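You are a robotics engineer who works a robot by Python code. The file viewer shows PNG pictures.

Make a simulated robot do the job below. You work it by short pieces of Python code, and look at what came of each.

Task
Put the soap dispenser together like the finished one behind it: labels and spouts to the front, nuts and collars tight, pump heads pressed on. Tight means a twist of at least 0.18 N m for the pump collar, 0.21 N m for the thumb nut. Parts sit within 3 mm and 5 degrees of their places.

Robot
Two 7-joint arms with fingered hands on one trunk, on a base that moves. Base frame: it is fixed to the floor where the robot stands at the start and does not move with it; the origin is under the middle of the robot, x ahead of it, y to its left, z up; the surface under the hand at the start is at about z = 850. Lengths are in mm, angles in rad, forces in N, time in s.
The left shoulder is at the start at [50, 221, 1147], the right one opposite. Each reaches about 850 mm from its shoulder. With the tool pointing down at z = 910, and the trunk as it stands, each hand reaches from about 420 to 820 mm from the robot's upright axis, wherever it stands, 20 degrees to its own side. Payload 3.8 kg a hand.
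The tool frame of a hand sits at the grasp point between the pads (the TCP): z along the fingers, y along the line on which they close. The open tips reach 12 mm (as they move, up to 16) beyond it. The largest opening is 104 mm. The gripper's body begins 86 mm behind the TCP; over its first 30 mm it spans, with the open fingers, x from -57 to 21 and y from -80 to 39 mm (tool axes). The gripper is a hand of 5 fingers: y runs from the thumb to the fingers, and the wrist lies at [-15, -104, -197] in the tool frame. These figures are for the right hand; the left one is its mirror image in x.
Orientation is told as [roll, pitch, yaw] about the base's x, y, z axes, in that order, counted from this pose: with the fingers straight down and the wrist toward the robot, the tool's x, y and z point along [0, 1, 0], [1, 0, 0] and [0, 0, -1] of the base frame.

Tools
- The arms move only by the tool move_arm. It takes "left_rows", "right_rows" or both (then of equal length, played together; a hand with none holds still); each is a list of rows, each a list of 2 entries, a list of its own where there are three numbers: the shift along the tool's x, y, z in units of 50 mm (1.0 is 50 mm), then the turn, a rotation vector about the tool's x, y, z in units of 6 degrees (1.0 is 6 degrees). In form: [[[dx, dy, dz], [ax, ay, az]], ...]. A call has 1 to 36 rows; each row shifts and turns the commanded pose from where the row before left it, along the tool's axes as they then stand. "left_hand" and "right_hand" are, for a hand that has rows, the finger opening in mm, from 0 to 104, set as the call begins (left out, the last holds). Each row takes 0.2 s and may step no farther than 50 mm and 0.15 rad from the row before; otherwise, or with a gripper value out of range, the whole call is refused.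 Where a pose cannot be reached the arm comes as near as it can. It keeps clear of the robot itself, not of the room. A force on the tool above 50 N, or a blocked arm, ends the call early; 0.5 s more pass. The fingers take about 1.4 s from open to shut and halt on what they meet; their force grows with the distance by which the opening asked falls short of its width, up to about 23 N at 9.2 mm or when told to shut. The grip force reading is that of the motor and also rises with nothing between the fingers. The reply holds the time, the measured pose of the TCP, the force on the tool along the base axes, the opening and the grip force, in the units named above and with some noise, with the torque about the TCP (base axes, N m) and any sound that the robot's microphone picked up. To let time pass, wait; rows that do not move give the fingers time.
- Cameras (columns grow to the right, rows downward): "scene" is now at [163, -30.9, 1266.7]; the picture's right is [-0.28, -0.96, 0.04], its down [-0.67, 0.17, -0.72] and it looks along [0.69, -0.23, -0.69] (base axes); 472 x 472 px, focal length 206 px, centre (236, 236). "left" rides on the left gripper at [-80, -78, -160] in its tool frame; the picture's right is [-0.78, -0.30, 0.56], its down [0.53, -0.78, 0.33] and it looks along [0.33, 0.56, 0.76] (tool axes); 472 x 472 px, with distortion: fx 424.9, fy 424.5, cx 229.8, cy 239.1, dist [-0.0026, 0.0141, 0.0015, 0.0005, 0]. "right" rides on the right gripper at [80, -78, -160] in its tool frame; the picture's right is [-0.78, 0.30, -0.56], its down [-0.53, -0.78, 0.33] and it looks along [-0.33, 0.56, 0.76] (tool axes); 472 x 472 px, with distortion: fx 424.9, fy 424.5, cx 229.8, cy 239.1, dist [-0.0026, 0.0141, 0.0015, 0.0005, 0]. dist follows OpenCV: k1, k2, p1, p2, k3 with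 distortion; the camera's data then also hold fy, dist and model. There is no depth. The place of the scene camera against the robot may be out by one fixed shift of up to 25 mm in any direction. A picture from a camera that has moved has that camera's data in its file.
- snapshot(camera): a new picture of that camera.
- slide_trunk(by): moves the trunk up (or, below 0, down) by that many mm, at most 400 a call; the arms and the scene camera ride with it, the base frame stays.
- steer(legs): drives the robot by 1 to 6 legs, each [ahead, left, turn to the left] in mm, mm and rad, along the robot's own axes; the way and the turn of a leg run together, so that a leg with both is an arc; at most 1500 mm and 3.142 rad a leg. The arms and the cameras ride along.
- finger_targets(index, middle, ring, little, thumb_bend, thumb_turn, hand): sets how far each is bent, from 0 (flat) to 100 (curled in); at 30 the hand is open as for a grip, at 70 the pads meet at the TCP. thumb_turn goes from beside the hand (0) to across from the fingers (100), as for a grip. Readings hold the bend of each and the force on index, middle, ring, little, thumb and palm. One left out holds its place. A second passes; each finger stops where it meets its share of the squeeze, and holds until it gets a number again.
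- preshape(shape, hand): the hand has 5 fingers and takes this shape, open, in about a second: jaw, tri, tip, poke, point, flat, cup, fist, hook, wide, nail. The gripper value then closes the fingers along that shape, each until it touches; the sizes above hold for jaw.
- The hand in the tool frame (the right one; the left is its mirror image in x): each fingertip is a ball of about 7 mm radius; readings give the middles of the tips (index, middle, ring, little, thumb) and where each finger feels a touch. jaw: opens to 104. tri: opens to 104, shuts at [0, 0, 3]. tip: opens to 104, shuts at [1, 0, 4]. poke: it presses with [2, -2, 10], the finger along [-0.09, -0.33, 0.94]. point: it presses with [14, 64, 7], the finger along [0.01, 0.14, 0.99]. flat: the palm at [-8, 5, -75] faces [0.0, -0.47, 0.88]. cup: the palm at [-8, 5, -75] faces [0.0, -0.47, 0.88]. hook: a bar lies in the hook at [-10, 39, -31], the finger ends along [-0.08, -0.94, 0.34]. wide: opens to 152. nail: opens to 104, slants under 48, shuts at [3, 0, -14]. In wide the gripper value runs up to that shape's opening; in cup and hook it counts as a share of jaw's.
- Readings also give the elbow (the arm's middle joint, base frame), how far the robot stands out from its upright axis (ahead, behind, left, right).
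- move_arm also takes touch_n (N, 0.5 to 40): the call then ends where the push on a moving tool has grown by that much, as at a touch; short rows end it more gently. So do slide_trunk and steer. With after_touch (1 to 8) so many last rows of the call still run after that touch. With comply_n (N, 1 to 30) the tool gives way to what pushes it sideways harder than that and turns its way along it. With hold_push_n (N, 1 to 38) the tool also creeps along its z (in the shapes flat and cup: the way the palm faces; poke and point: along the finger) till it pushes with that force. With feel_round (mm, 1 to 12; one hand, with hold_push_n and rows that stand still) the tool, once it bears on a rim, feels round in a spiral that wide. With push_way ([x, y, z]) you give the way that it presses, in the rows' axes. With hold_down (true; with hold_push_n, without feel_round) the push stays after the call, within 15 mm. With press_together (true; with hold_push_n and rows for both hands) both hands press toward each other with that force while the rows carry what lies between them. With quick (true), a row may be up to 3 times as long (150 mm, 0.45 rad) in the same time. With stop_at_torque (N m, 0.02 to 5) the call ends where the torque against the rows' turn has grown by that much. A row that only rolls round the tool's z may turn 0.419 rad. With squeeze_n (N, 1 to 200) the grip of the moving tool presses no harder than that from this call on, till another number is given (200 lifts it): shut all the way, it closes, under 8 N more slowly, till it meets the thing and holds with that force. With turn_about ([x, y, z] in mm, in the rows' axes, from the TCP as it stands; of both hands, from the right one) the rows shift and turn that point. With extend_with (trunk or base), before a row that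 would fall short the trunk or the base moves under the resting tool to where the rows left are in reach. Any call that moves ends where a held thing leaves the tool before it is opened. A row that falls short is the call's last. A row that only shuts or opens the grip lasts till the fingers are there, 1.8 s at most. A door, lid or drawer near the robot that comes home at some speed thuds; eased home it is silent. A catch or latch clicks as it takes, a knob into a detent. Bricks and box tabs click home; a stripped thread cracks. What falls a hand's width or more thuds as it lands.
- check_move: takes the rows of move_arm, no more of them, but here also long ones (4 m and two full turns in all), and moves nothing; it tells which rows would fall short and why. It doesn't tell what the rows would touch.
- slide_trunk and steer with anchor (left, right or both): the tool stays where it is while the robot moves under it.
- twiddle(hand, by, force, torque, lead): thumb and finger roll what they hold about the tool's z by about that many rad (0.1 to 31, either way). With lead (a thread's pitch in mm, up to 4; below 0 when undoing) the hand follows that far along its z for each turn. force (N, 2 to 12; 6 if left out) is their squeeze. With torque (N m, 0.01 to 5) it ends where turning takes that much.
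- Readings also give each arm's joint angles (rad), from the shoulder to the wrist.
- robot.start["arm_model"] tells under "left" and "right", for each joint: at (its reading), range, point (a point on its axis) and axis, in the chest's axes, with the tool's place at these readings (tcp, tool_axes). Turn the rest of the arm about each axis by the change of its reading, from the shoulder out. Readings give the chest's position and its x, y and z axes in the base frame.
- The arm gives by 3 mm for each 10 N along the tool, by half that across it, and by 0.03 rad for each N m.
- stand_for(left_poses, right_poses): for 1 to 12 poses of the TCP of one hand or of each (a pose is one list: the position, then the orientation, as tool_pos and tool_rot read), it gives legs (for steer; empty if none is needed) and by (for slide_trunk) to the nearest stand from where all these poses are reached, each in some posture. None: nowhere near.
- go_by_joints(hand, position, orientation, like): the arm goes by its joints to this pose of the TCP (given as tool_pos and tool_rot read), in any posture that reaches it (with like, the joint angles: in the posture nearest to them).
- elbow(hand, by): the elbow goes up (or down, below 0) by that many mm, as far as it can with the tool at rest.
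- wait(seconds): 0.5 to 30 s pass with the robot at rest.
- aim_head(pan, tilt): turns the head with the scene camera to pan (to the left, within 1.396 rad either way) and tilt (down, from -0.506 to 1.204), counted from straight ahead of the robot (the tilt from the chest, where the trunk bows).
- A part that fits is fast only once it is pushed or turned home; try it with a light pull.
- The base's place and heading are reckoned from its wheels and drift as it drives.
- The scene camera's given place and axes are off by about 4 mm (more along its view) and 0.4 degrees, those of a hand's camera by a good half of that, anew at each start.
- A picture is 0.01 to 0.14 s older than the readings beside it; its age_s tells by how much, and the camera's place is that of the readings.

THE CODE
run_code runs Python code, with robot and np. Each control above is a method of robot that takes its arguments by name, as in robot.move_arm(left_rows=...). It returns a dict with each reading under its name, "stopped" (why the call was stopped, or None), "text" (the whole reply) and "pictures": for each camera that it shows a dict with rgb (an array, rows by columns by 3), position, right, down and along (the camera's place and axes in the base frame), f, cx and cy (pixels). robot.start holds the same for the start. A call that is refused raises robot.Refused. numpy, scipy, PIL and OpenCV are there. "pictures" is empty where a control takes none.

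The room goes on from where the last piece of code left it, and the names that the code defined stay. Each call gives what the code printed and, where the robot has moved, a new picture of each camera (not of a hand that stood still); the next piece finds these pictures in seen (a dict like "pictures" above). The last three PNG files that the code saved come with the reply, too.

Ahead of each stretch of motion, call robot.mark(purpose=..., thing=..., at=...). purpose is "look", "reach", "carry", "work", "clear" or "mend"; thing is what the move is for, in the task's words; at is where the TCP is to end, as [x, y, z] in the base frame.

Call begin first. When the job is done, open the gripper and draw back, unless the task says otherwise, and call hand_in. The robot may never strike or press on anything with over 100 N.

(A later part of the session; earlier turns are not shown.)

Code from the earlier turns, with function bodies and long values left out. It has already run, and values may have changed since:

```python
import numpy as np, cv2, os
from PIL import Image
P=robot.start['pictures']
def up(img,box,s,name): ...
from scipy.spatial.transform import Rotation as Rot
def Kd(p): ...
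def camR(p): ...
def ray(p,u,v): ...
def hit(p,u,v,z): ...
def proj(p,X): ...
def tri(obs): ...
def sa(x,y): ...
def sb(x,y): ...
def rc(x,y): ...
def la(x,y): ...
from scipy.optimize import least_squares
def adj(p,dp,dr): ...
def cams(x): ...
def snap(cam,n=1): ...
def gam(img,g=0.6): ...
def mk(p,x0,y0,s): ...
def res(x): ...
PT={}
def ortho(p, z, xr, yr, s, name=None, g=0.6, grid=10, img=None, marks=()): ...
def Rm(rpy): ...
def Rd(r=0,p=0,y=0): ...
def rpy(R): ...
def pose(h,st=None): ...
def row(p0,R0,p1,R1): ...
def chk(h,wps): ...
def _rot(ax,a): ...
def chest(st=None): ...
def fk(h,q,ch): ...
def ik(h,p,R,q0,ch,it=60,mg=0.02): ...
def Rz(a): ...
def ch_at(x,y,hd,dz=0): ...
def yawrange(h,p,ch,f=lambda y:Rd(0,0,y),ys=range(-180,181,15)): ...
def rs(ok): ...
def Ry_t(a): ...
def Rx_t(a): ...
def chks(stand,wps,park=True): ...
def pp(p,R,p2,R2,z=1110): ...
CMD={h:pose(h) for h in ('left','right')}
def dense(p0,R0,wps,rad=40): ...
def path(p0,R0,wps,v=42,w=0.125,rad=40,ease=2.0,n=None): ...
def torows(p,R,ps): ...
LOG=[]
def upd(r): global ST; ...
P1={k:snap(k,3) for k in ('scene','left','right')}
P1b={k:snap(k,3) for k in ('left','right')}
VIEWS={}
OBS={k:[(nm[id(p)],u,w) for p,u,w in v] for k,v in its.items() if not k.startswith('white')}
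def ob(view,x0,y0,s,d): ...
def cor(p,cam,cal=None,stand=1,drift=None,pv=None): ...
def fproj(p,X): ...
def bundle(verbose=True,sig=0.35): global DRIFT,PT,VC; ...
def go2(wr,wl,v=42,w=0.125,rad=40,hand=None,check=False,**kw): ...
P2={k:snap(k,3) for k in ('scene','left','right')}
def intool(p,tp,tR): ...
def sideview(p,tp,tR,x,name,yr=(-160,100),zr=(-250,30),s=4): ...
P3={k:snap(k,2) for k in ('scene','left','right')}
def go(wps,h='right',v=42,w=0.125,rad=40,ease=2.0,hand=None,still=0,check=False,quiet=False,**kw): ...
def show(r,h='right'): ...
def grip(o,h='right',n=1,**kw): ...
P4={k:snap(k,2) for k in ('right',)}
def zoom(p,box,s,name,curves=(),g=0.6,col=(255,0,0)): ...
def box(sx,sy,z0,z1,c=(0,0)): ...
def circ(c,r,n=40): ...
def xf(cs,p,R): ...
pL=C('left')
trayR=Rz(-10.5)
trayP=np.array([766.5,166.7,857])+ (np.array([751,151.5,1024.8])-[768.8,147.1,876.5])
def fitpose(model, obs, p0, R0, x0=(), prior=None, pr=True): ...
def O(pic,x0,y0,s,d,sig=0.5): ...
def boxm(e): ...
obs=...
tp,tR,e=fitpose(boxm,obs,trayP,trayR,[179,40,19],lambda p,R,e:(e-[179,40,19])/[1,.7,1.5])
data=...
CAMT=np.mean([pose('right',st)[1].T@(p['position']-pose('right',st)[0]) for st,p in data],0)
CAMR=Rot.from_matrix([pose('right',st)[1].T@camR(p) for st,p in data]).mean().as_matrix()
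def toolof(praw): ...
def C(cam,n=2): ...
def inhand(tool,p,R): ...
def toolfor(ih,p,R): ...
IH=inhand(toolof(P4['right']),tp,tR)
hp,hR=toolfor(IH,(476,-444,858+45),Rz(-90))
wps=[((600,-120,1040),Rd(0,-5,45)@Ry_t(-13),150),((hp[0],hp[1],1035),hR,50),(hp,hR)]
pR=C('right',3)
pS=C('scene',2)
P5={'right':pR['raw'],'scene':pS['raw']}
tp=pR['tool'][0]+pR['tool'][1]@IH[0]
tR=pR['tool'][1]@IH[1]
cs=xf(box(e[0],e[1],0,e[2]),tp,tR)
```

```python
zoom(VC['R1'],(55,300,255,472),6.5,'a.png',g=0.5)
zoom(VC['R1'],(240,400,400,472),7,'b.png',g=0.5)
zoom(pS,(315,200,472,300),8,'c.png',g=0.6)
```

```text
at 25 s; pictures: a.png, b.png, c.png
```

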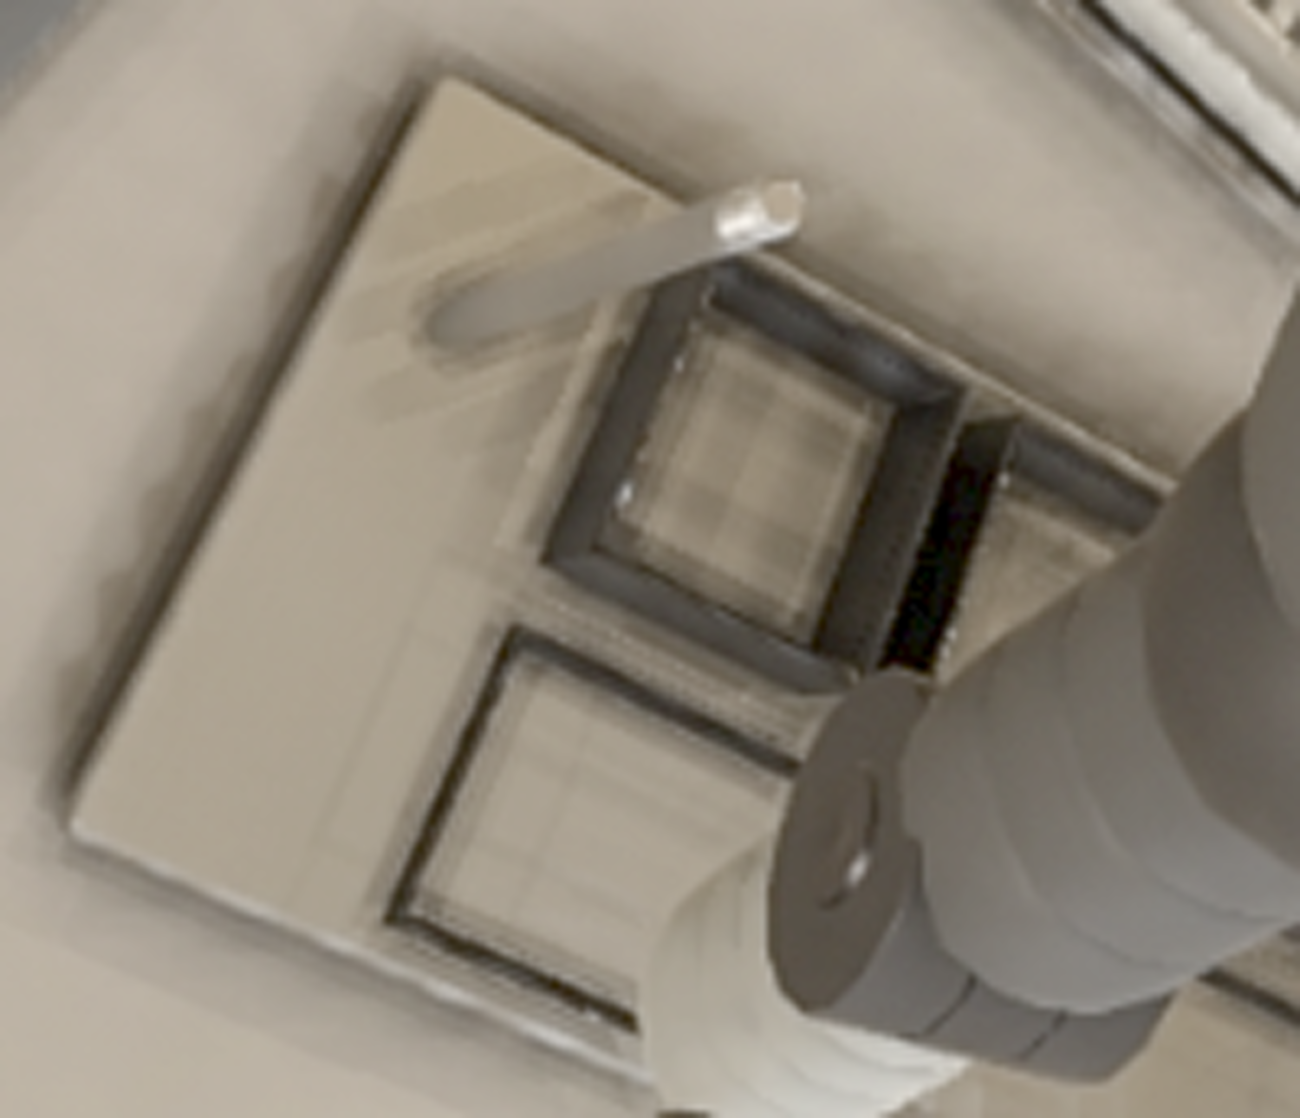

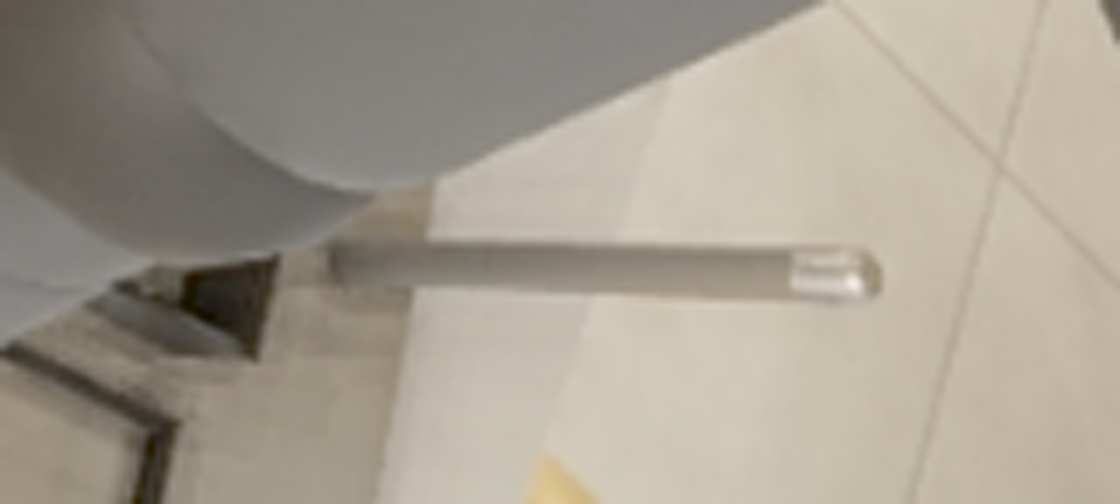

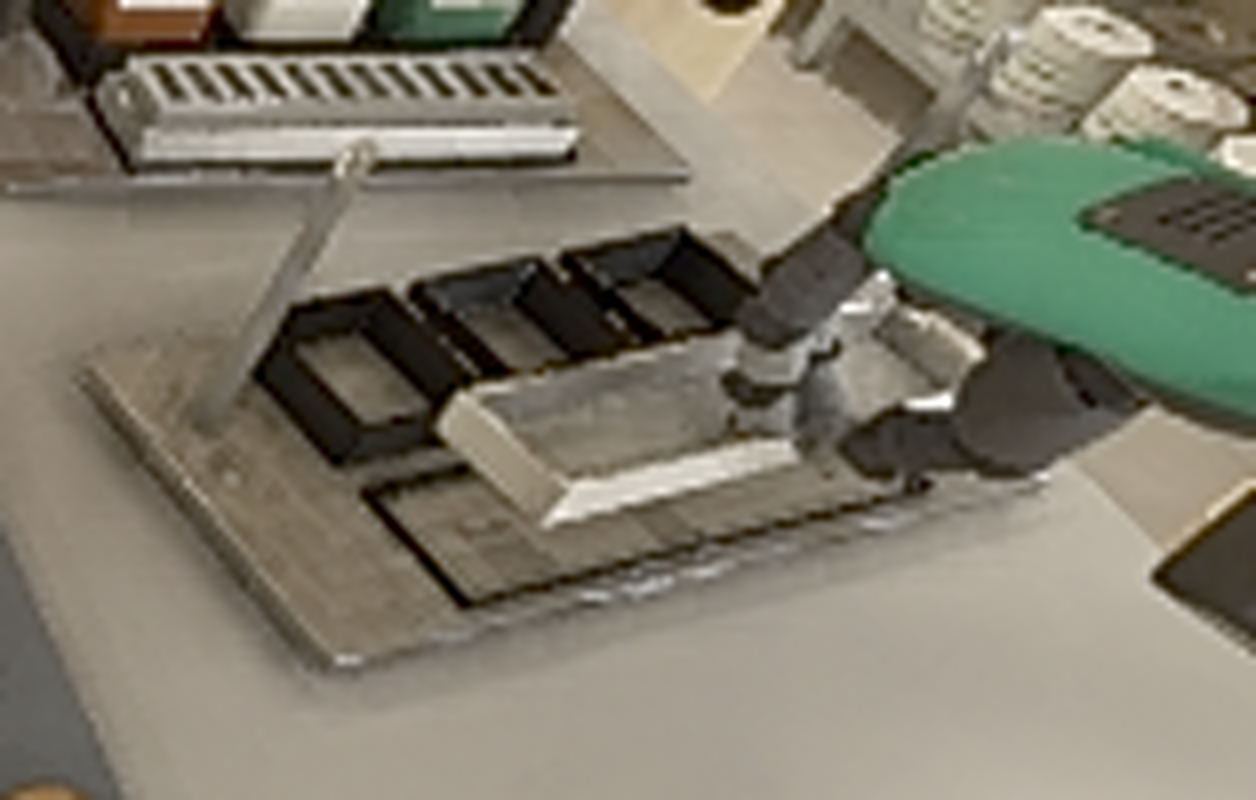

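```python
for k in ('frame FL','frame BL','frame BR','pock3 BR','base FL','base BL'): OBS.pop(k)
VIEWS['R5']=(P5['right'],'right',1); VIEWS['S5']=(P5['scene'],'scene',1)
ob('R0',30,185,5,{'b FL':(55,582),'b BL':(350,125),'fr FLb':(287,677),'fr BLt':(394,492),'fr BRt':(1027,858),'p1 BLt':(541,245),'p1 BRt':(727,363),'p1 FLb':(411,456),'p2 BLt':(770,391),'p2 BRt':(938,497),'p2 FLb':(646,594),'p3 BLt':(977,522),'p3 BRt':(1135,621),'p3 FLb':(865,720)})
ob('R1',55,300,6.5,{'b FL':(72,828),'b BL':(447,76),'fr FLb':(385,922),'fr BLt':(513,624),'p1 BRt':(967,386),'p1 FLb':(540,560),'p2 BLt':(1015,416),'rod1 top':(785,205)})
ob('R1',240,400,7,{'fr BRt':(180,424),'rod2 top':(869,276),'p3 FRt':(260,358)})
ob('R5',0,0,5,{'b BL':(78,68),'p1 BLt':(523,385),'p1 BRt':(848,746),'p1 FLb':(183,739),'p1 FLt':(316,637),'p2 BLt':(905,810),'p2 BRt':(1155,1092),'fr BLt':(158,781),'rod1 bot':(60,352),'ref FL':(537,18)})
ob('R5',130,290,6,{'fr FRt':(692,782),'fr FRb':(655,792),'b FR':(908,1020)})
ob('S5',315,200,8,{'rod1 top':(358,152),'rod2 top':(1008,40),'p3 BRt':(686,226),'p2 BRt':(541,256),'p1 BRt':(388,289),'fr BLt':(362,491),'fr FLb':(462,606),'b FL':(335,660),'b BL':(80,368),'p1 FLb':(335,464)})
bundle(False)
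def basem(e):
    a,b,c_,r,rh,pp_,w,h,f0,f1,fy,fh=e
    m={'b FL':(-a,c_,0),'b FR':(-a,-c_,0),'b BL':(b,c_,0),'b BR':(b,-c_,0),'rod1 top':(0,r,rh),'rod2 top':(0,-r,rh),'rod1 bot':(0,r,0),'rod2 bot':(0,-r,0)}
    for t,z,zf in (('t',h,fh),('b',0,0)):
        for A,sa_,fx in (('F',-1,f0),('B',1,f1)):
            for B,sb_ in (('L',1),('R',-1)):
                m['fr '+A+B+t]=(fx,sb_*fy,zf)
                for i in (1,2,3): m['p%d '%i+A+B+t]=(sa_*w,(2-i)*pp_+sb_*w,z)
    return {k:np.array(v,float) for k,v in m.items()}
e0=np.array([90,40,145,125,124,66,27,22,-85,-38,93,4.])
def fitbase():
    global BP,BR,BE
    obs=[(VC[v],k,u,w,0.4 if v[0]=='R' else 0.8) for k in basem(e0) for v,u,w in OBS.get(k,[])]
    BP,BR,BE=fitpose(basem,obs,np.array([538,-444,860.]),np.eye(3),e0,lambda p,R,e:np.r_[Rot.from_matrix(R).as_rotvec()[:2]/0.001,(e-e0)/10])
fitbase()
def basecurves():
    a,b,c_,r,rh,pp_,w,h,f0,f1,fy,fh=BE
    cs=box(a+b,2*c_,0,0,((b-a)/2,0))[:1]+box(f1-f0,2*fy,0,fh,((f0+f1)/2,0))
    for i in (-1,0,1): cs+=box(2*w,2*w,0,h,(0,i*pp_))
    for s_ in (-1,1): cs+=[circ((0,s_*r,0),4),circ((0,s_*r,rh),3)]
    return xf(cs,BP,BR)
pR5=VC['R5']
obs=O(pR5,0,0,5,{'nlt':(479,539),'nrt':(270,833),'nrb':(140,930),'nlb':(356,634)})+O(pR5,130,290,6,{'frt':(1080,648),'frb':(930,674)})+O(VC['S5'],315,200,8,{'nrb':(545,528),'nrt':(573,483),'nlb':(437,430),'nlt':(462,390),'flt':(905,305)},0.7)
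tp,tR,e=fitpose(boxm,obs,tp,tR,[179,39,16],lambda p,R,e:(e-[179.3,39.1,16])/[.5,.4,.4])
zoom(pR5,(0,0,330,472),2.8,'a.png',basecurves()+xf(box(e[0],e[1],0,e[2]),tp,tR),g=.5)
```

```text
{'scene': array([-13.8741,  -4.4157,   1.9491,  -0.003 ,  -0.0078,   0.0015]), 'left': array([ 0.4886, -4.0075, -0.6794, -0.0047, -0.0001,  0.0025]), 'right': array([-1.6612,  0.5431,  0.2141, -0.0005,  0.0025, -0.0009])} [-0.2145 -0.4892 -0.0002] 130.27936815791577
pump1 tip [580.6 -70.3 861.4] [('S0', 0.7), ('L0', 0.3), ('L2', 1.4)]
tray FR [675.3 162.8 875.2] [('S0', 0.3), ('L0', 0.8), ('L2', 1.1)]
head3 [499.9 208.4 877.4] [('S1', 1.2), ('L1', 0.3), ('S0', 0.5), ('L2', 0.1)]
grate c3 [580.7  24.9 882. ] [('S1', 0.5), ('L0', 0.4), ('L2', 1.2)]
fr BLt [ 499.3 -352.   866.3] [('R0', 0.2), ('R1', 1.2), ('R5', 0.2), ('S5', 0.3)]
p1 FLb [ 510.7 -352.2  861.4] [('R0', 0.5), ('R1', 0.3), ('R5', 0.4), ('S5', 1.1)]
pose [ 537.4 -445.1  861.7] [ 0.   0.  -0.2] [ 90.   37.1 143.6 124.6 122.1  65.8  27.1  21.4 -85.2 -38.6  93.    5. ] res [ 0.8  0.5  0.4 -0.8 -0.4  0.4  1.   0.7 -1.8  1.1  0.2  1.9  1.8 -1.9  1.3 -0.9 -0.2  0.4  1.5  0.6 -1.1 -0.1 -1.5 -0.1  0.7 -1.  -0.4  0.5  0.7
 -1.4 -2.6  1.9 -0.9 -0.4  0.1  0.4 -2.4 -1.  -0.5 -0.   3.   0.7 -0.5 -0.2  0.2 -0.3  1.4 -1.   0.1  0.9 -0.3 -1.9  1.6 -0.1  0.2  1.1 -0.  -1.1
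  1.2  0.5 -1.1 -0.8  1.9 -0.2  0.4  0.4 -1.7 -0.7 -0.6 -0.2  1.7  0.   0.7 -0.2 -0.8  0.2  0.3  0.1 -0.8  0.4 -0.4  0.7 -1.3 -0.3 -0.3  1.3 -1.1
 -0.1 -0.5 -0.   1.7 -0.7 -0.4  1.2  0.2  0.4 -0.2  1.1 -0.8 -1.4]
pose [ 473.3 -441.1  901.7] [ -0.9   1.9 -88.7] [179.   39.   15.7] res [ 0.6  0.9  1.9  0.9 -1.8 -1.  -0.7 -0.9  0.1  0.6  0.5 -0.2 -1.5  0.  -1.2  1.6 -0.3  0.1 -0.1  0.9 -2.2 -1.2]
at 25 s; pictures: a.png
```

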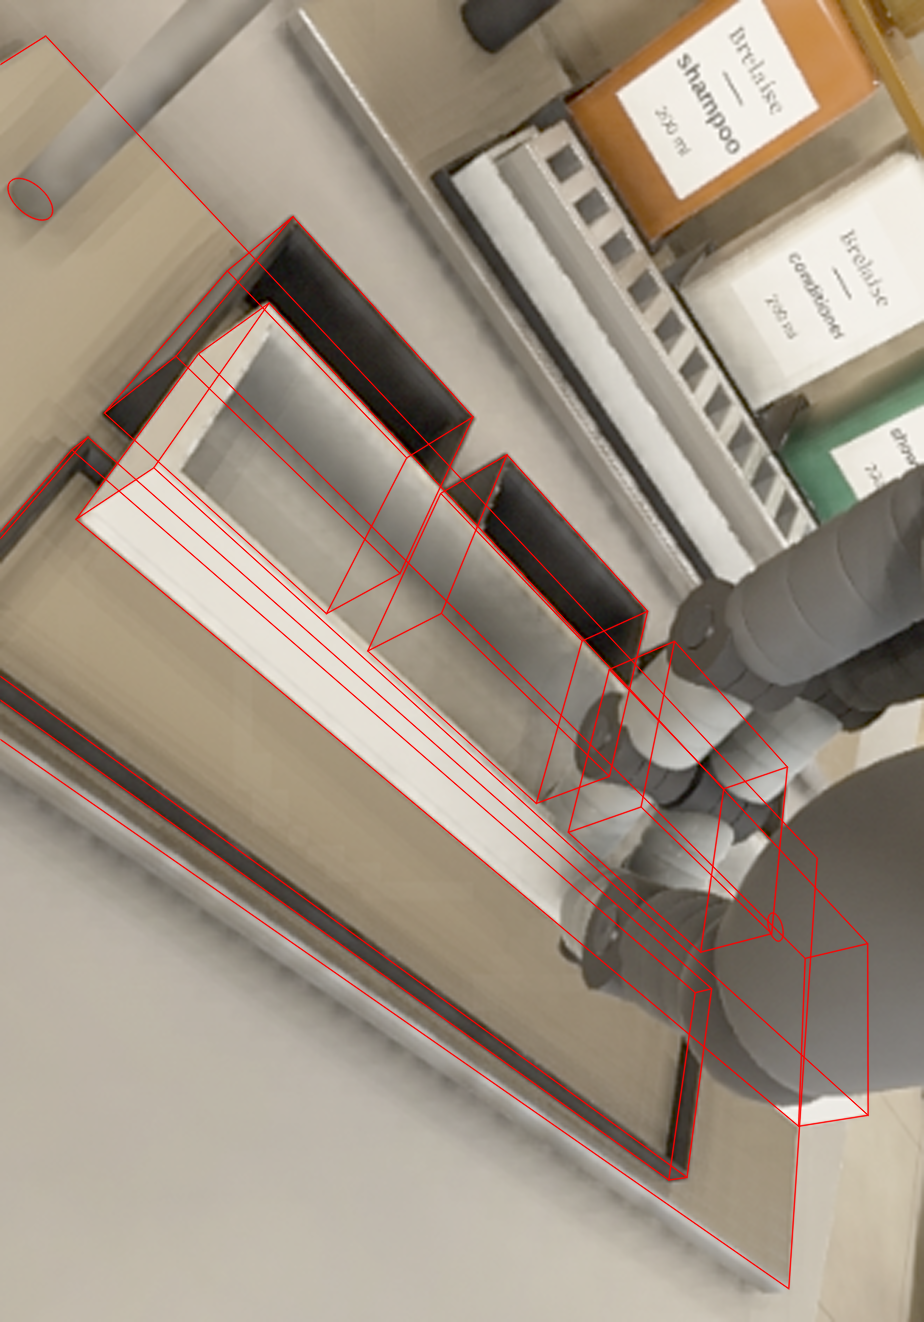

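```python
def moved(p_now,R_now,p_t,R_t,h='right'):
    # commanded pose that takes a held thing from its seen pose to the wanted one
    pc,Rc=CMD[h]; D=R_t@R_now.T
    return np.array(p_t,float)+D@(pc-p_now),D@Rc
def B(x,y,z=0): return BP+BR@np.array([x,y,z],float)
tgt=B(-61.9,0,8); tgtR=BR@Rz(-90)
w_=moved(tp,tR,tgt,tgtR); print(w_[0],np.degrees(rpy(w_[1])))
IH=inhand(pR['tool'],tp,tR)
r=go([w_],v=15)
pR=C('right',2); print(pR['tool'][0],np.degrees(rpy(pR['tool'][1])))
tp=pR['tool'][0]+pR['tool'][1]@IH[0]; tR=pR['tool'][1]@IH[1]; print(tp-tgt,Rot.from_matrix(tR).as_euler('xyz',degrees=True))
cs=basecurves()+xf(box(e[0],e[1],0,e[2]),tp,tR)
zoom(pR,(0,60,200,260),6,'a.png',cs,g=.5); zoom(pR,(170,300,340,440),7,'b.png',cs,g=.5)
```

```text
[ 457.7 -452.6  887.6] [-17.5 -12.9   0.8]
t 26.8 stop: None | pos [457.2, -452.4, 885.4] rpy [-17.4 -12.9   1. ] cmd [ 457.7 -452.6  887.6] F [0.2, -1.4, 0.0] T [0.01, 0.02, 0.03] open 0.0 gf 12.0 ff [4.8, 5.3, 0.1, 0.0, 10.7, 0.0]
    right_touch : [[9.4, 2.3, 1.6], [-6.3, 1.6, 5.2], None, None, [0.2, -1.0, 4.2]]
[ 457.5 -453.9  885.5] [-17.3 -12.9   1. ]
[ 1.3 -2.1 -1. ] [  0.1   0.2 -90. ]
at 27 s; pictures: scene, right, a.png, b.png
```

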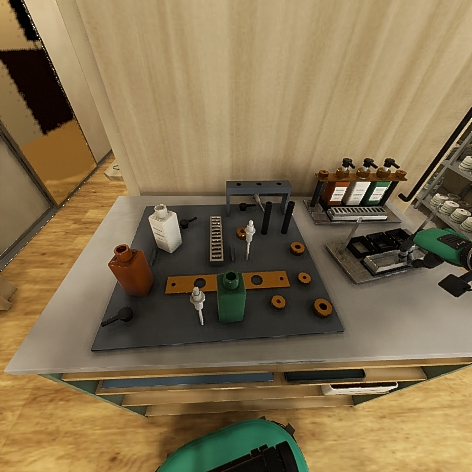

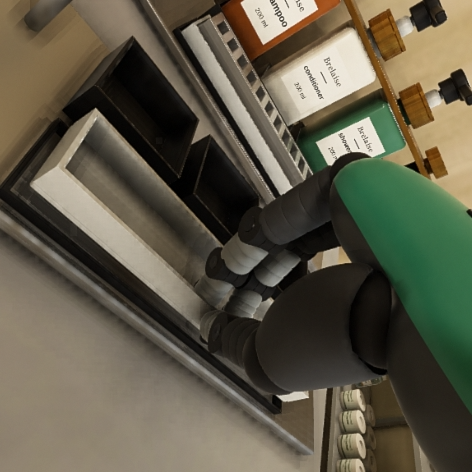

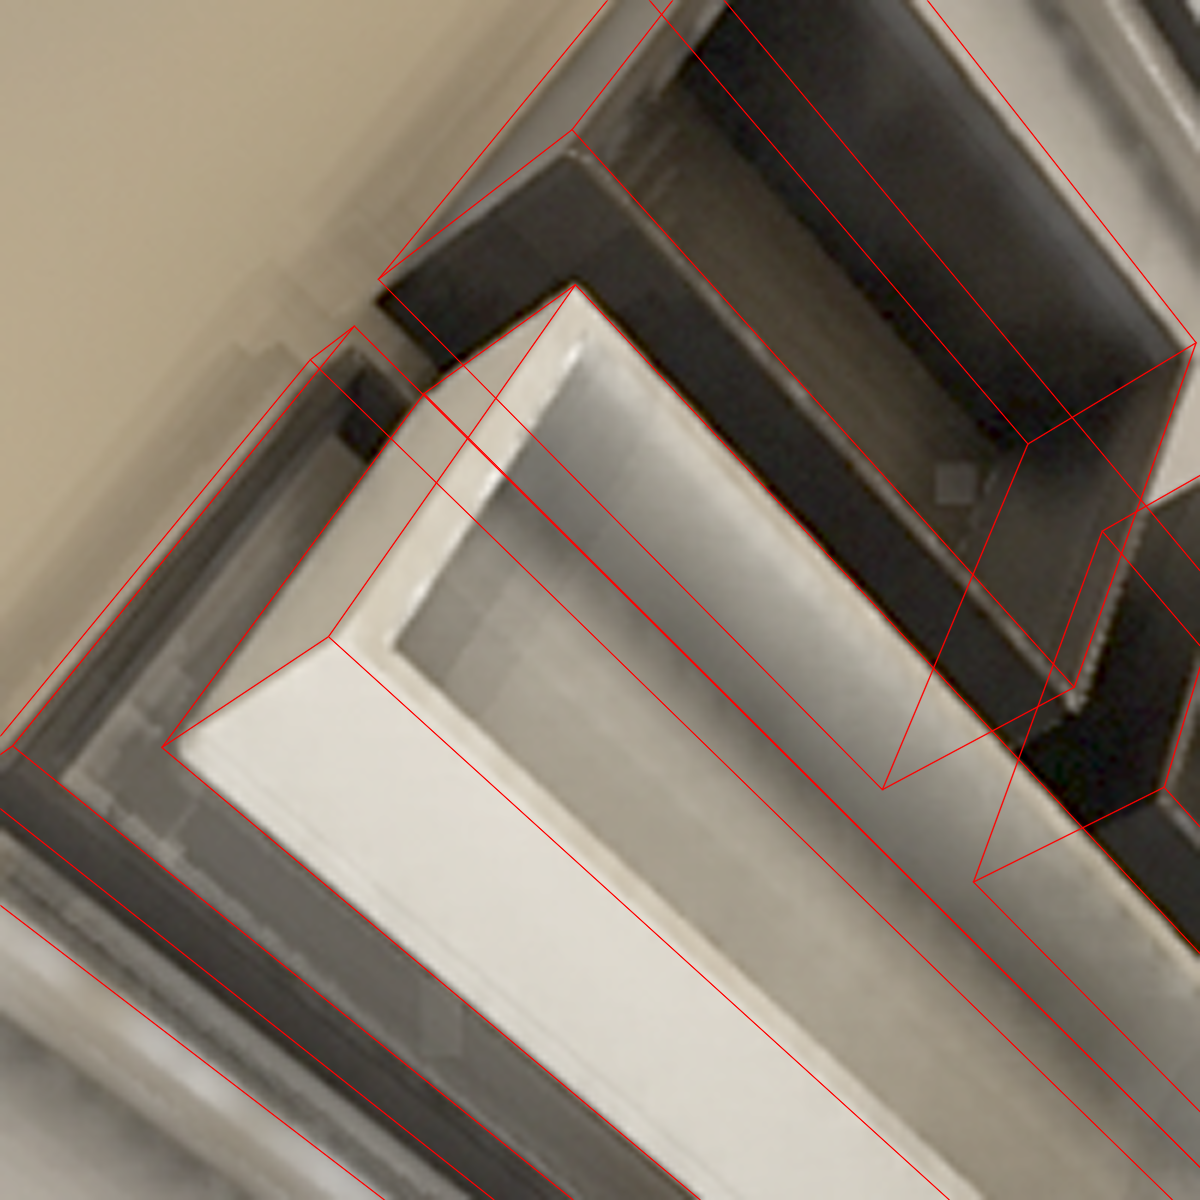

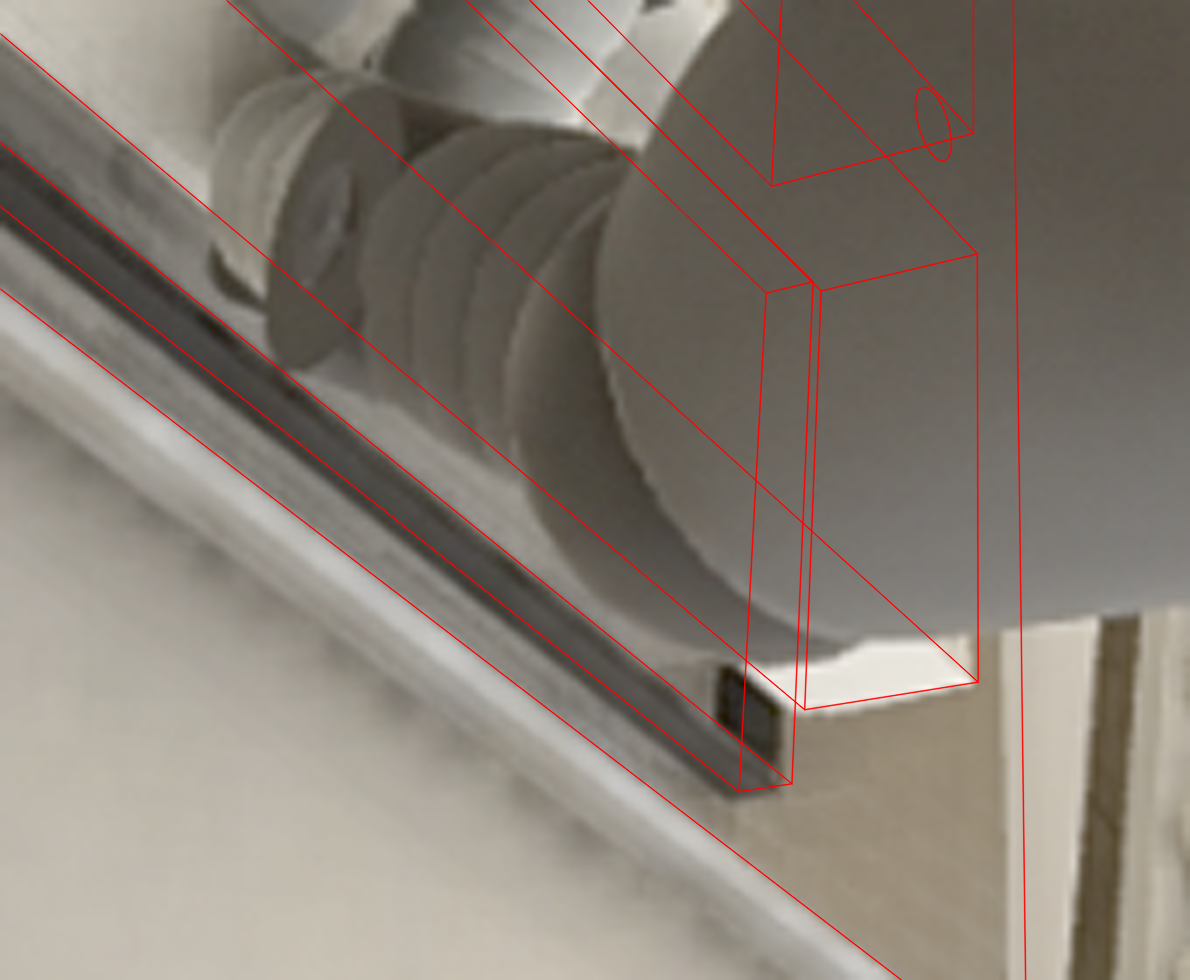

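```python
def reg(pic,pts,sp=1.0,sr=0.002,pr=True):
    # pts: list of (X,u,v); shifts the camera so that known points fit
    X=np.array([a[0] for a in pts]); uv=np.array([a[1:3] for a in pts])
    def mk_(x):
        q=dict(pic); Q=Rot.from_rotvec(x[3:]).as_matrix(); c0=pic['tool'][0] if 'tool' in pic else pic['position']
        q['position']=c0+Q@(pic['position']-c0)+x[:3]
        for k in ('right','down','along'): q[k]=Q@pic[k]
        if 'tool' in pic: q['tool']=(pic['tool'][0]+x[:3],Q@pic['tool'][1])
        return q
    s=least_squares(lambda x:np.r_[((fproj(mk_(x),X)-uv)/.5).ravel(),x[:3]/sp,x[3:]/sr],np.zeros(6),x_scale=[1]*3+[.003]*3,loss='soft_l1',f_scale=2)
    if pr: print('reg',s.x[:3],np.degrees(s.x[3:]).round(2).tolist(),'res px',s.fun[:-6]*.5)
    return mk_(s.x)
def BO(x0,y0,s,d):
    m=basem(BE); return [(B(*m[k]),x0+x/s-.5,y0+y/s-.5) for k,(x,y) in d.items()]
q=reg(pR,BO(0,60,6,{'p1 FLb':(373,300),'p1 FLt':(573,148),'p1 FRt':(1078,708),'p1 BRt':(1195,357),'fr BLt':(355,347),'p2 FLt':(1160,795)})+BO(170,300,7,{'fr FRb':(733,799),'fr FRt':(779,791)}))
obs=O(q,0,60,6,{'nlt':(576,287),'nrb':(175,748),'nrt':(333,637),'nlb':(422,395)})+O(q,170,300,7,{'frb':(803,713),'frt':(978,682)})
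tp0=q['tool'][0]+q['tool'][1]@IH[0]; tR0=q['tool'][1]@IH[1]
tp,tR,e=fitpose(boxm,obs,tp0,tR0,[179,39,16],lambda p,R,e:np.r_[(e-[179,39,15.8])/.2,(p-tp0)/1.0,Rot.from_matrix(R@tR0.T).as_rotvec()/.02])
print(tp-B(-61.9,0,0),q['tool'][0])
```

```text
reg [0.1 1.  1.2] [-0.05, 0.03, -0.03] res px [ 1.  -0.4 -0.2  0.4 -1.1 -0.9 -0.3 -0.1 -0.  -0.2  0.1  1.1 -0.1  0.1  0.8  0.1]
pose [ 476.8 -446.2  869.8] [ -0.6   0.3 -90. ] [179.   39.   15.7] res [ 0.3  0.  -2.8  0.   0.8 -0.3  0.7  0.5  0.3 -0.4 -0.2  0. ]
[ 1.3 -1.3  8.1] [ 457.7 -452.9  886.7]
at 27 s; pictures: none, as the robot has not moved
```

```python
pc,Rc=CMD['right']
r=go([(pc+[-1.3,1.3,-2],Rc,0),(pc+[-1.3,1.3,-10],Rc)],v=2.2,ease=.5,touch_n=2.5)
pR=C('right',2); print(pR['tool'][0])
zoom(pR,(0,60,340,440),3,'a.png',g=.5);
```

```text
t 28.4 stop: stopped in row 5 (right hand): the force on the tool changed by as much as was asked; the commanded pose now lies on the row's line, as far along as the tool got | pos [456.2, -451.5, 882.9] rpy [-17.4 -12.9   1.1] cmd [ 456.4 -451.3  882.9] F [0.5, -0.3, -1.2] T [-0.02, 0.02, 0.01] open 0.0 gf 11.9 ff [4.2, 5.7, 0.0, 0.0, 10.3, 0.0]
    right_touch : [[8.8, 2.0, 3.2], [-7.5, 1.4, 5.4], None, None, [0.7, -0.6, 3.1]]
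[ 453.9 -452.1  883.7]
at 28 s; pictures: scene, right, a.png
```

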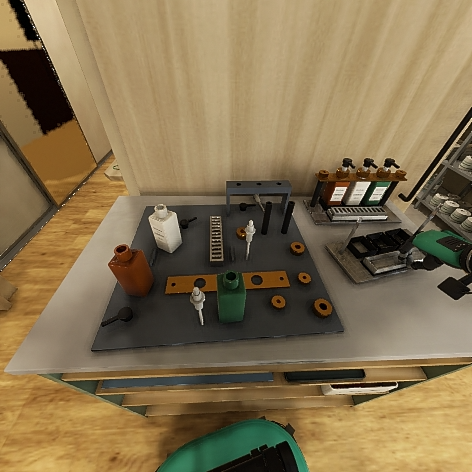

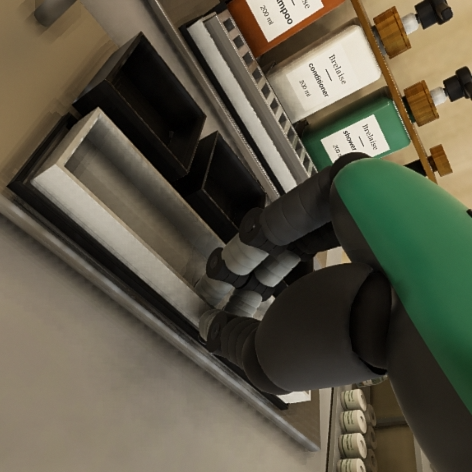

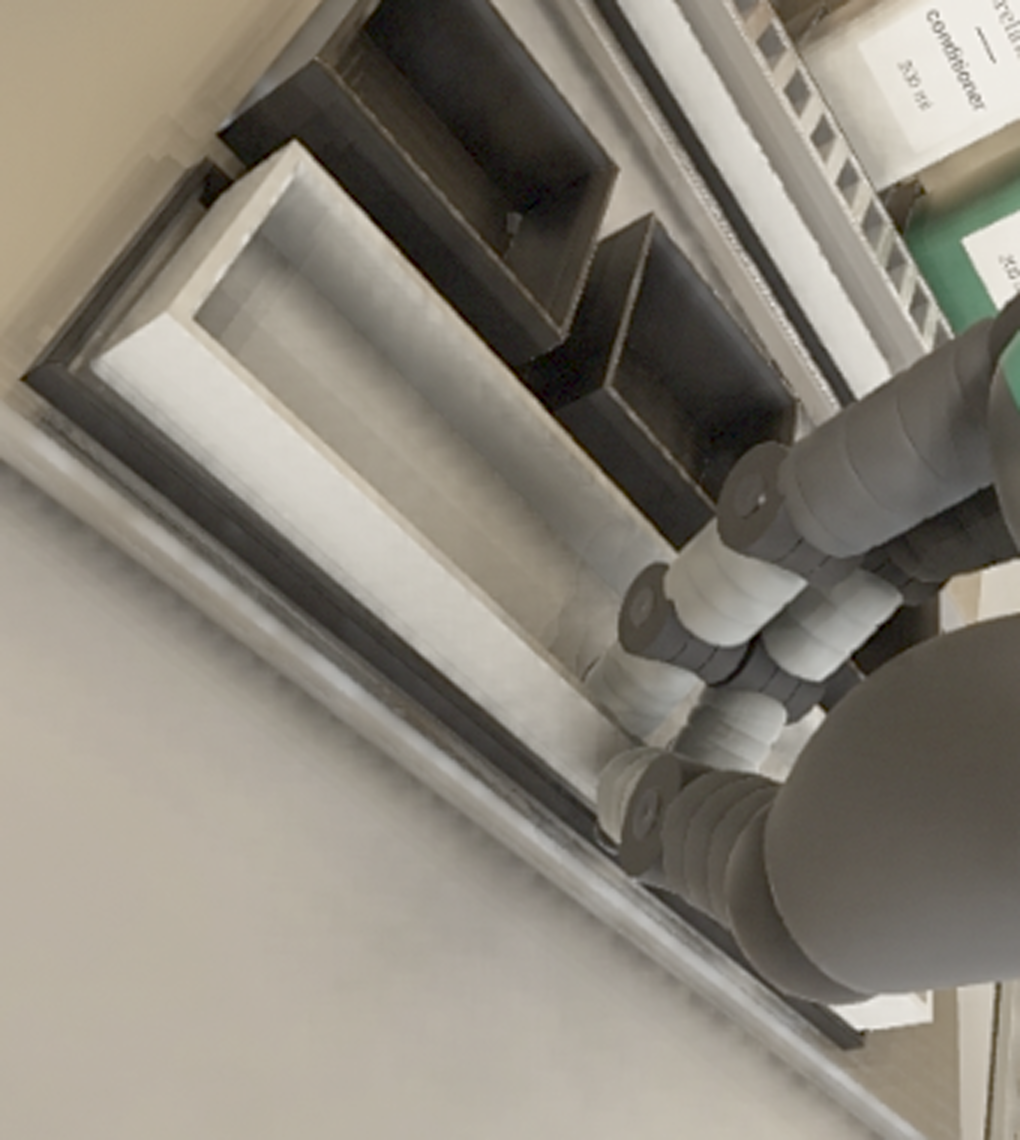

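```python
def two(p,b1,b2,s,name,curves=(),g=.5):
    a=zoom(p,b1,s,None,curves,g); b=zoom(p,b2,s,None,curves,g); H=max(a.shape[0],b.shape[0])
    o=np.zeros((H,a.shape[1]+b.shape[1],3),np.uint8); o[:a.shape[0],:a.shape[1]]=a; o[:b.shape[0],a.shape[1]:]=b
    Image.fromarray(o).save(name); print('second crop starts at x =',a.shape[1])
two(pR,(0,70,130,210),(260,375,330,460),6,'a.png')
pS=C('scene'); zoom(pS,(345,230,450,290),9,'b.png');
```

```text
second crop starts at x = 780
at 28 s; pictures: a.png, b.png
```

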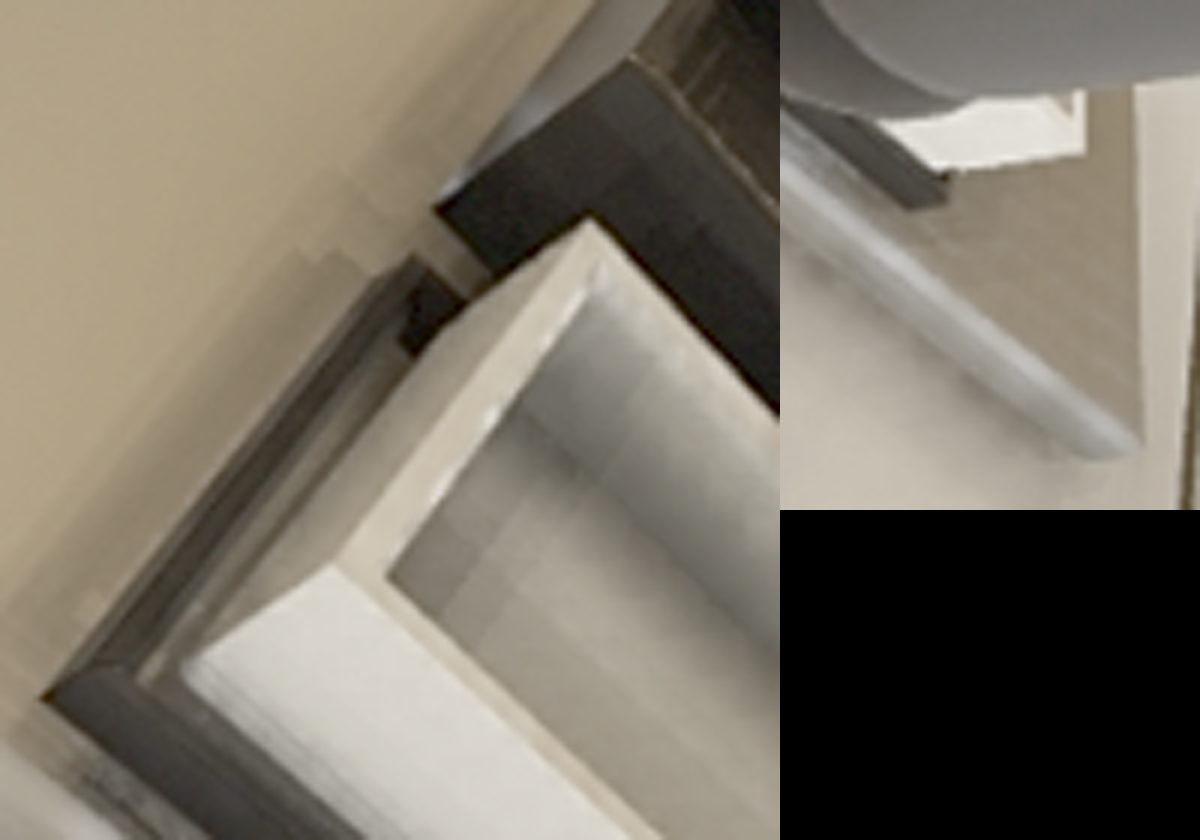

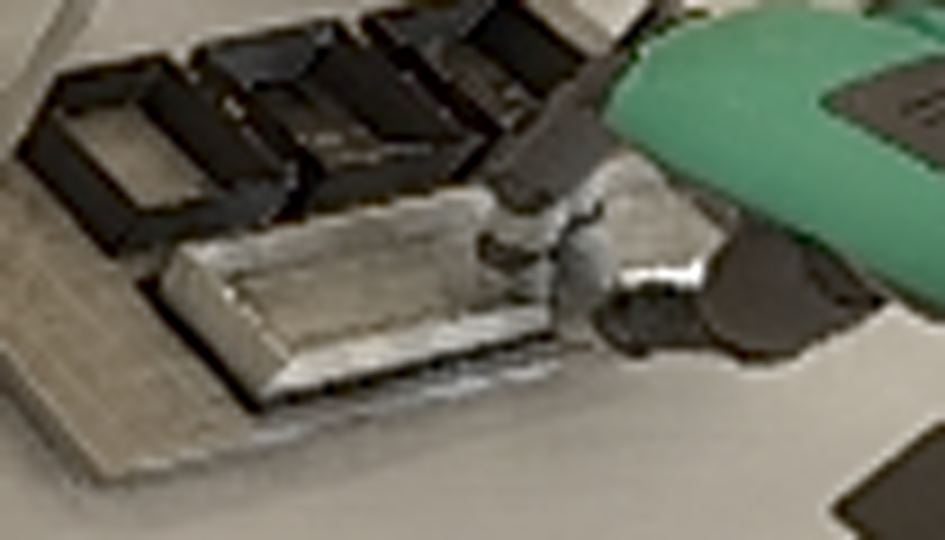

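```python
q=reg(pR,BO(0,70,6,{'p1 FLb':(434,209),'p1 FLt':(632,55),'fr BLt':(413,255),'fr FLb':(40,698),'fr FLt':(92,661)})+BO(130,375,6,{'fr FRb':(907,210),'fr FRt':(948,203),'b FR':(1140,447)}),sp=1.5)
obs=O(q,0,70,6,{'nlt':(594,214),'nrb':(180,672),'nrt':(332,562),'nlb':(440,330)})+O(q,130,375,6,{'frb':(941,171),'frt':(1087,155)})
tp0=q['tool'][0]+q['tool'][1]@IH[0]; tR0=q['tool'][1]@IH[1]
tp,tR,e=fitpose(boxm,obs,tp0,tR0,[179,39,16],lambda p,R,e:np.r_[(e-[179,39,15.8])/.2,(p-tp0)/2.0,Rot.from_matrix(R@tR0.T).as_rotvec()/.1])
print(tp-B(-61.9,0,0),q['tool'][0])
for k,v in boxm(e).items():
    if k[2]=='b': print(k,BR.T@(tR@v+tp-BP))
```

```text
reg [ 1.   0.3 -0.4] [-0.0, -0.04, -0.02] res px [ 0.2 -0.4 -0.2  0.5  0.3 -0.5  0.2 -0.1 -0.3  0.4 -0.8 -0.4 -0.  -0.4  0.6  0.8]
pose [ 474.2 -445.4  867.3] [  0.9  -0.4 -91. ] [179.   39.   15.7] res [-0.4  1.6 -2.6 -0.   1.  -0.1  1.3 -1.  -0.6  0.8  0.7 -1.1]
[-1.4 -0.5  5.6] [ 454.9 -451.9  883.3]
nlb [-42.5  88.7   5.3]
nrb [-81.4  89.3   4.7]
flb [-45.1 -90.3   6.5]
frb [-84.  -89.7   5.9]
at 28 s; pictures: none, as the robot has not moved
```

```python
pc,Rc=CMD['right']; Rc2=Rz(0.8)@Rc
r=go([(pc+[1.2,0.4,0],Rc2,0),(pc+[1.2,0.4,-6],Rc2)],v=1.5,ease=.5,touch_n=3.5)
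pR=C('right',2); print(pR['tool'][0])
two(pR,(0,70,130,210),(260,375,330,460),6,'a.png')
```

```text
t 30.4 stop: stopped in row 6 (right hand): the force on the tool changed by as much as was asked; the commanded pose now lies on the row's line, as far along as the tool got | pos [456.0, -451.2, 877.8] rpy [-17.4 -12.9   1.7] cmd [ 457.6 -450.9  877.8] F [-0.1, 0.6, 0.9] T [0.0, 0.02, 0.02] open 0.0 gf 11.8 ff [5.3, 5.4, 0.0, 0.0, 10.5, 0.0]
    right_touch : [[9.4, 1.6, 2.6], [-7.9, 1.0, 4.5], None, None, [-0.6, -0.4, 2.7]]
[ 455.4 -451.1  878.4]
second crop starts at x = 780
at 30 s; pictures: scene, right, a.png
```

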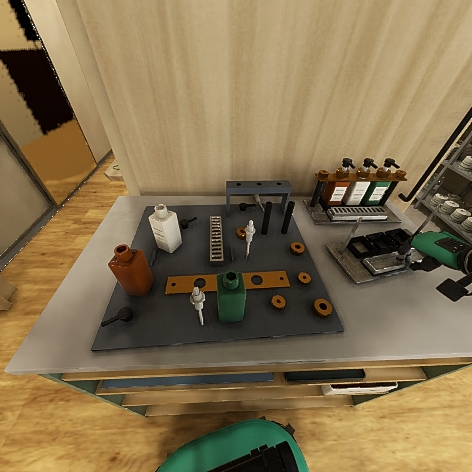

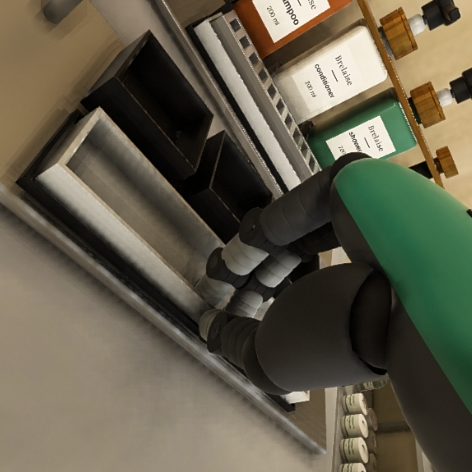

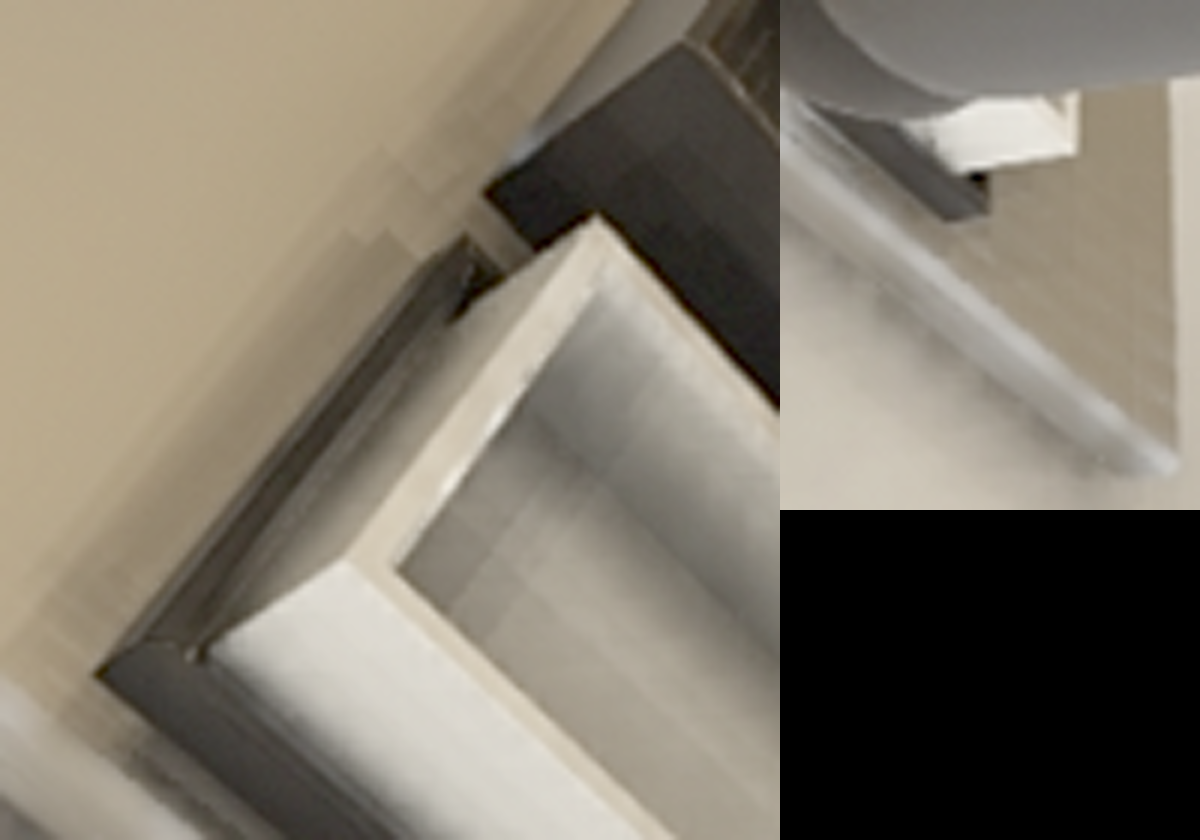

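```python
pc,Rc=CMD['right']
robot.mark(purpose='clear',thing='drip tray',at=list(pc+[0,0,40]))
r=grip(12,n=2)
r=go([(pc+[0,0,35],Rc)],v=20,quiet=True)
pT=C('right',2)
Rg=Rd(0,0,79); GP=np.array([661.3,-6.6,882.])
robot.mark(purpose='reach',thing='grate',at=list(GP))
wps=[((465,-440,1030),Rd(-8,-6,8),70),((650,-30,1035),Rd(0,0,74),50),(GP+[0,0,55],Rg)]
if go(wps,check=True): r=go(wps,hand=46); print(r['right_joint angles'],r['right_elbow'])
pR=C('right',2); print(pR['tool'][0])
GR=box(170.3,31.3,0,25)
a=zoom(pT,(0,60,340,460),1.7,'a.png',g=.5)
zoom(pR,(0,60,340,472),2.8,'b.png',xf(GR,np.array([661.3,-6.6,858.5]),Rz(-11.2)));
```

```text
t 32.1 stop: None | pos [456.1, -451.4, 877.6] rpy [-17.4 -12.9   1.7] cmd [ 457.6 -450.9  877.8] F [0.3, 0.5, 0.8] T [0.01, 0.0, -0.01] open 13.2 gf 0.1 ff [0.1, 0.1, 0.1, 0.0, 0.1, 0.0]
    left_mean force : [0.1, 0.12, 0.04]
    right_mean force : [-0.03, 0.2, 0.02]
    tips [[8.1, 13.1, 4.6], [-7.7, 12.6, 4.6], [-24.7, -7.6, -55.8], [-36.5, -7.4, -63.8], [-0.9, -13.1, 2.8]]
18 rows: every row is in reach
t 38.0 stop: None | pos [660.6, -6.6, 938.1] rpy [-0.1  0.1 78.7] cmd [661.3  -6.6 937. ] F [0.0, 0.5, 1.1] T [0.0, -0.02, 0.01] open 46.6 gf 0.1 ff [0.0, 0.0, 0.0, 0.0, 0.0, 0.0]
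[1.541, 0.684, -1.363, 1.407, 1.845, -1.15, -0.744] [385.9, -301.5, 1115.3]
[660.6  -6.8 937.5]
at 38 s; pictures: scene, right, a.png, b.png
```

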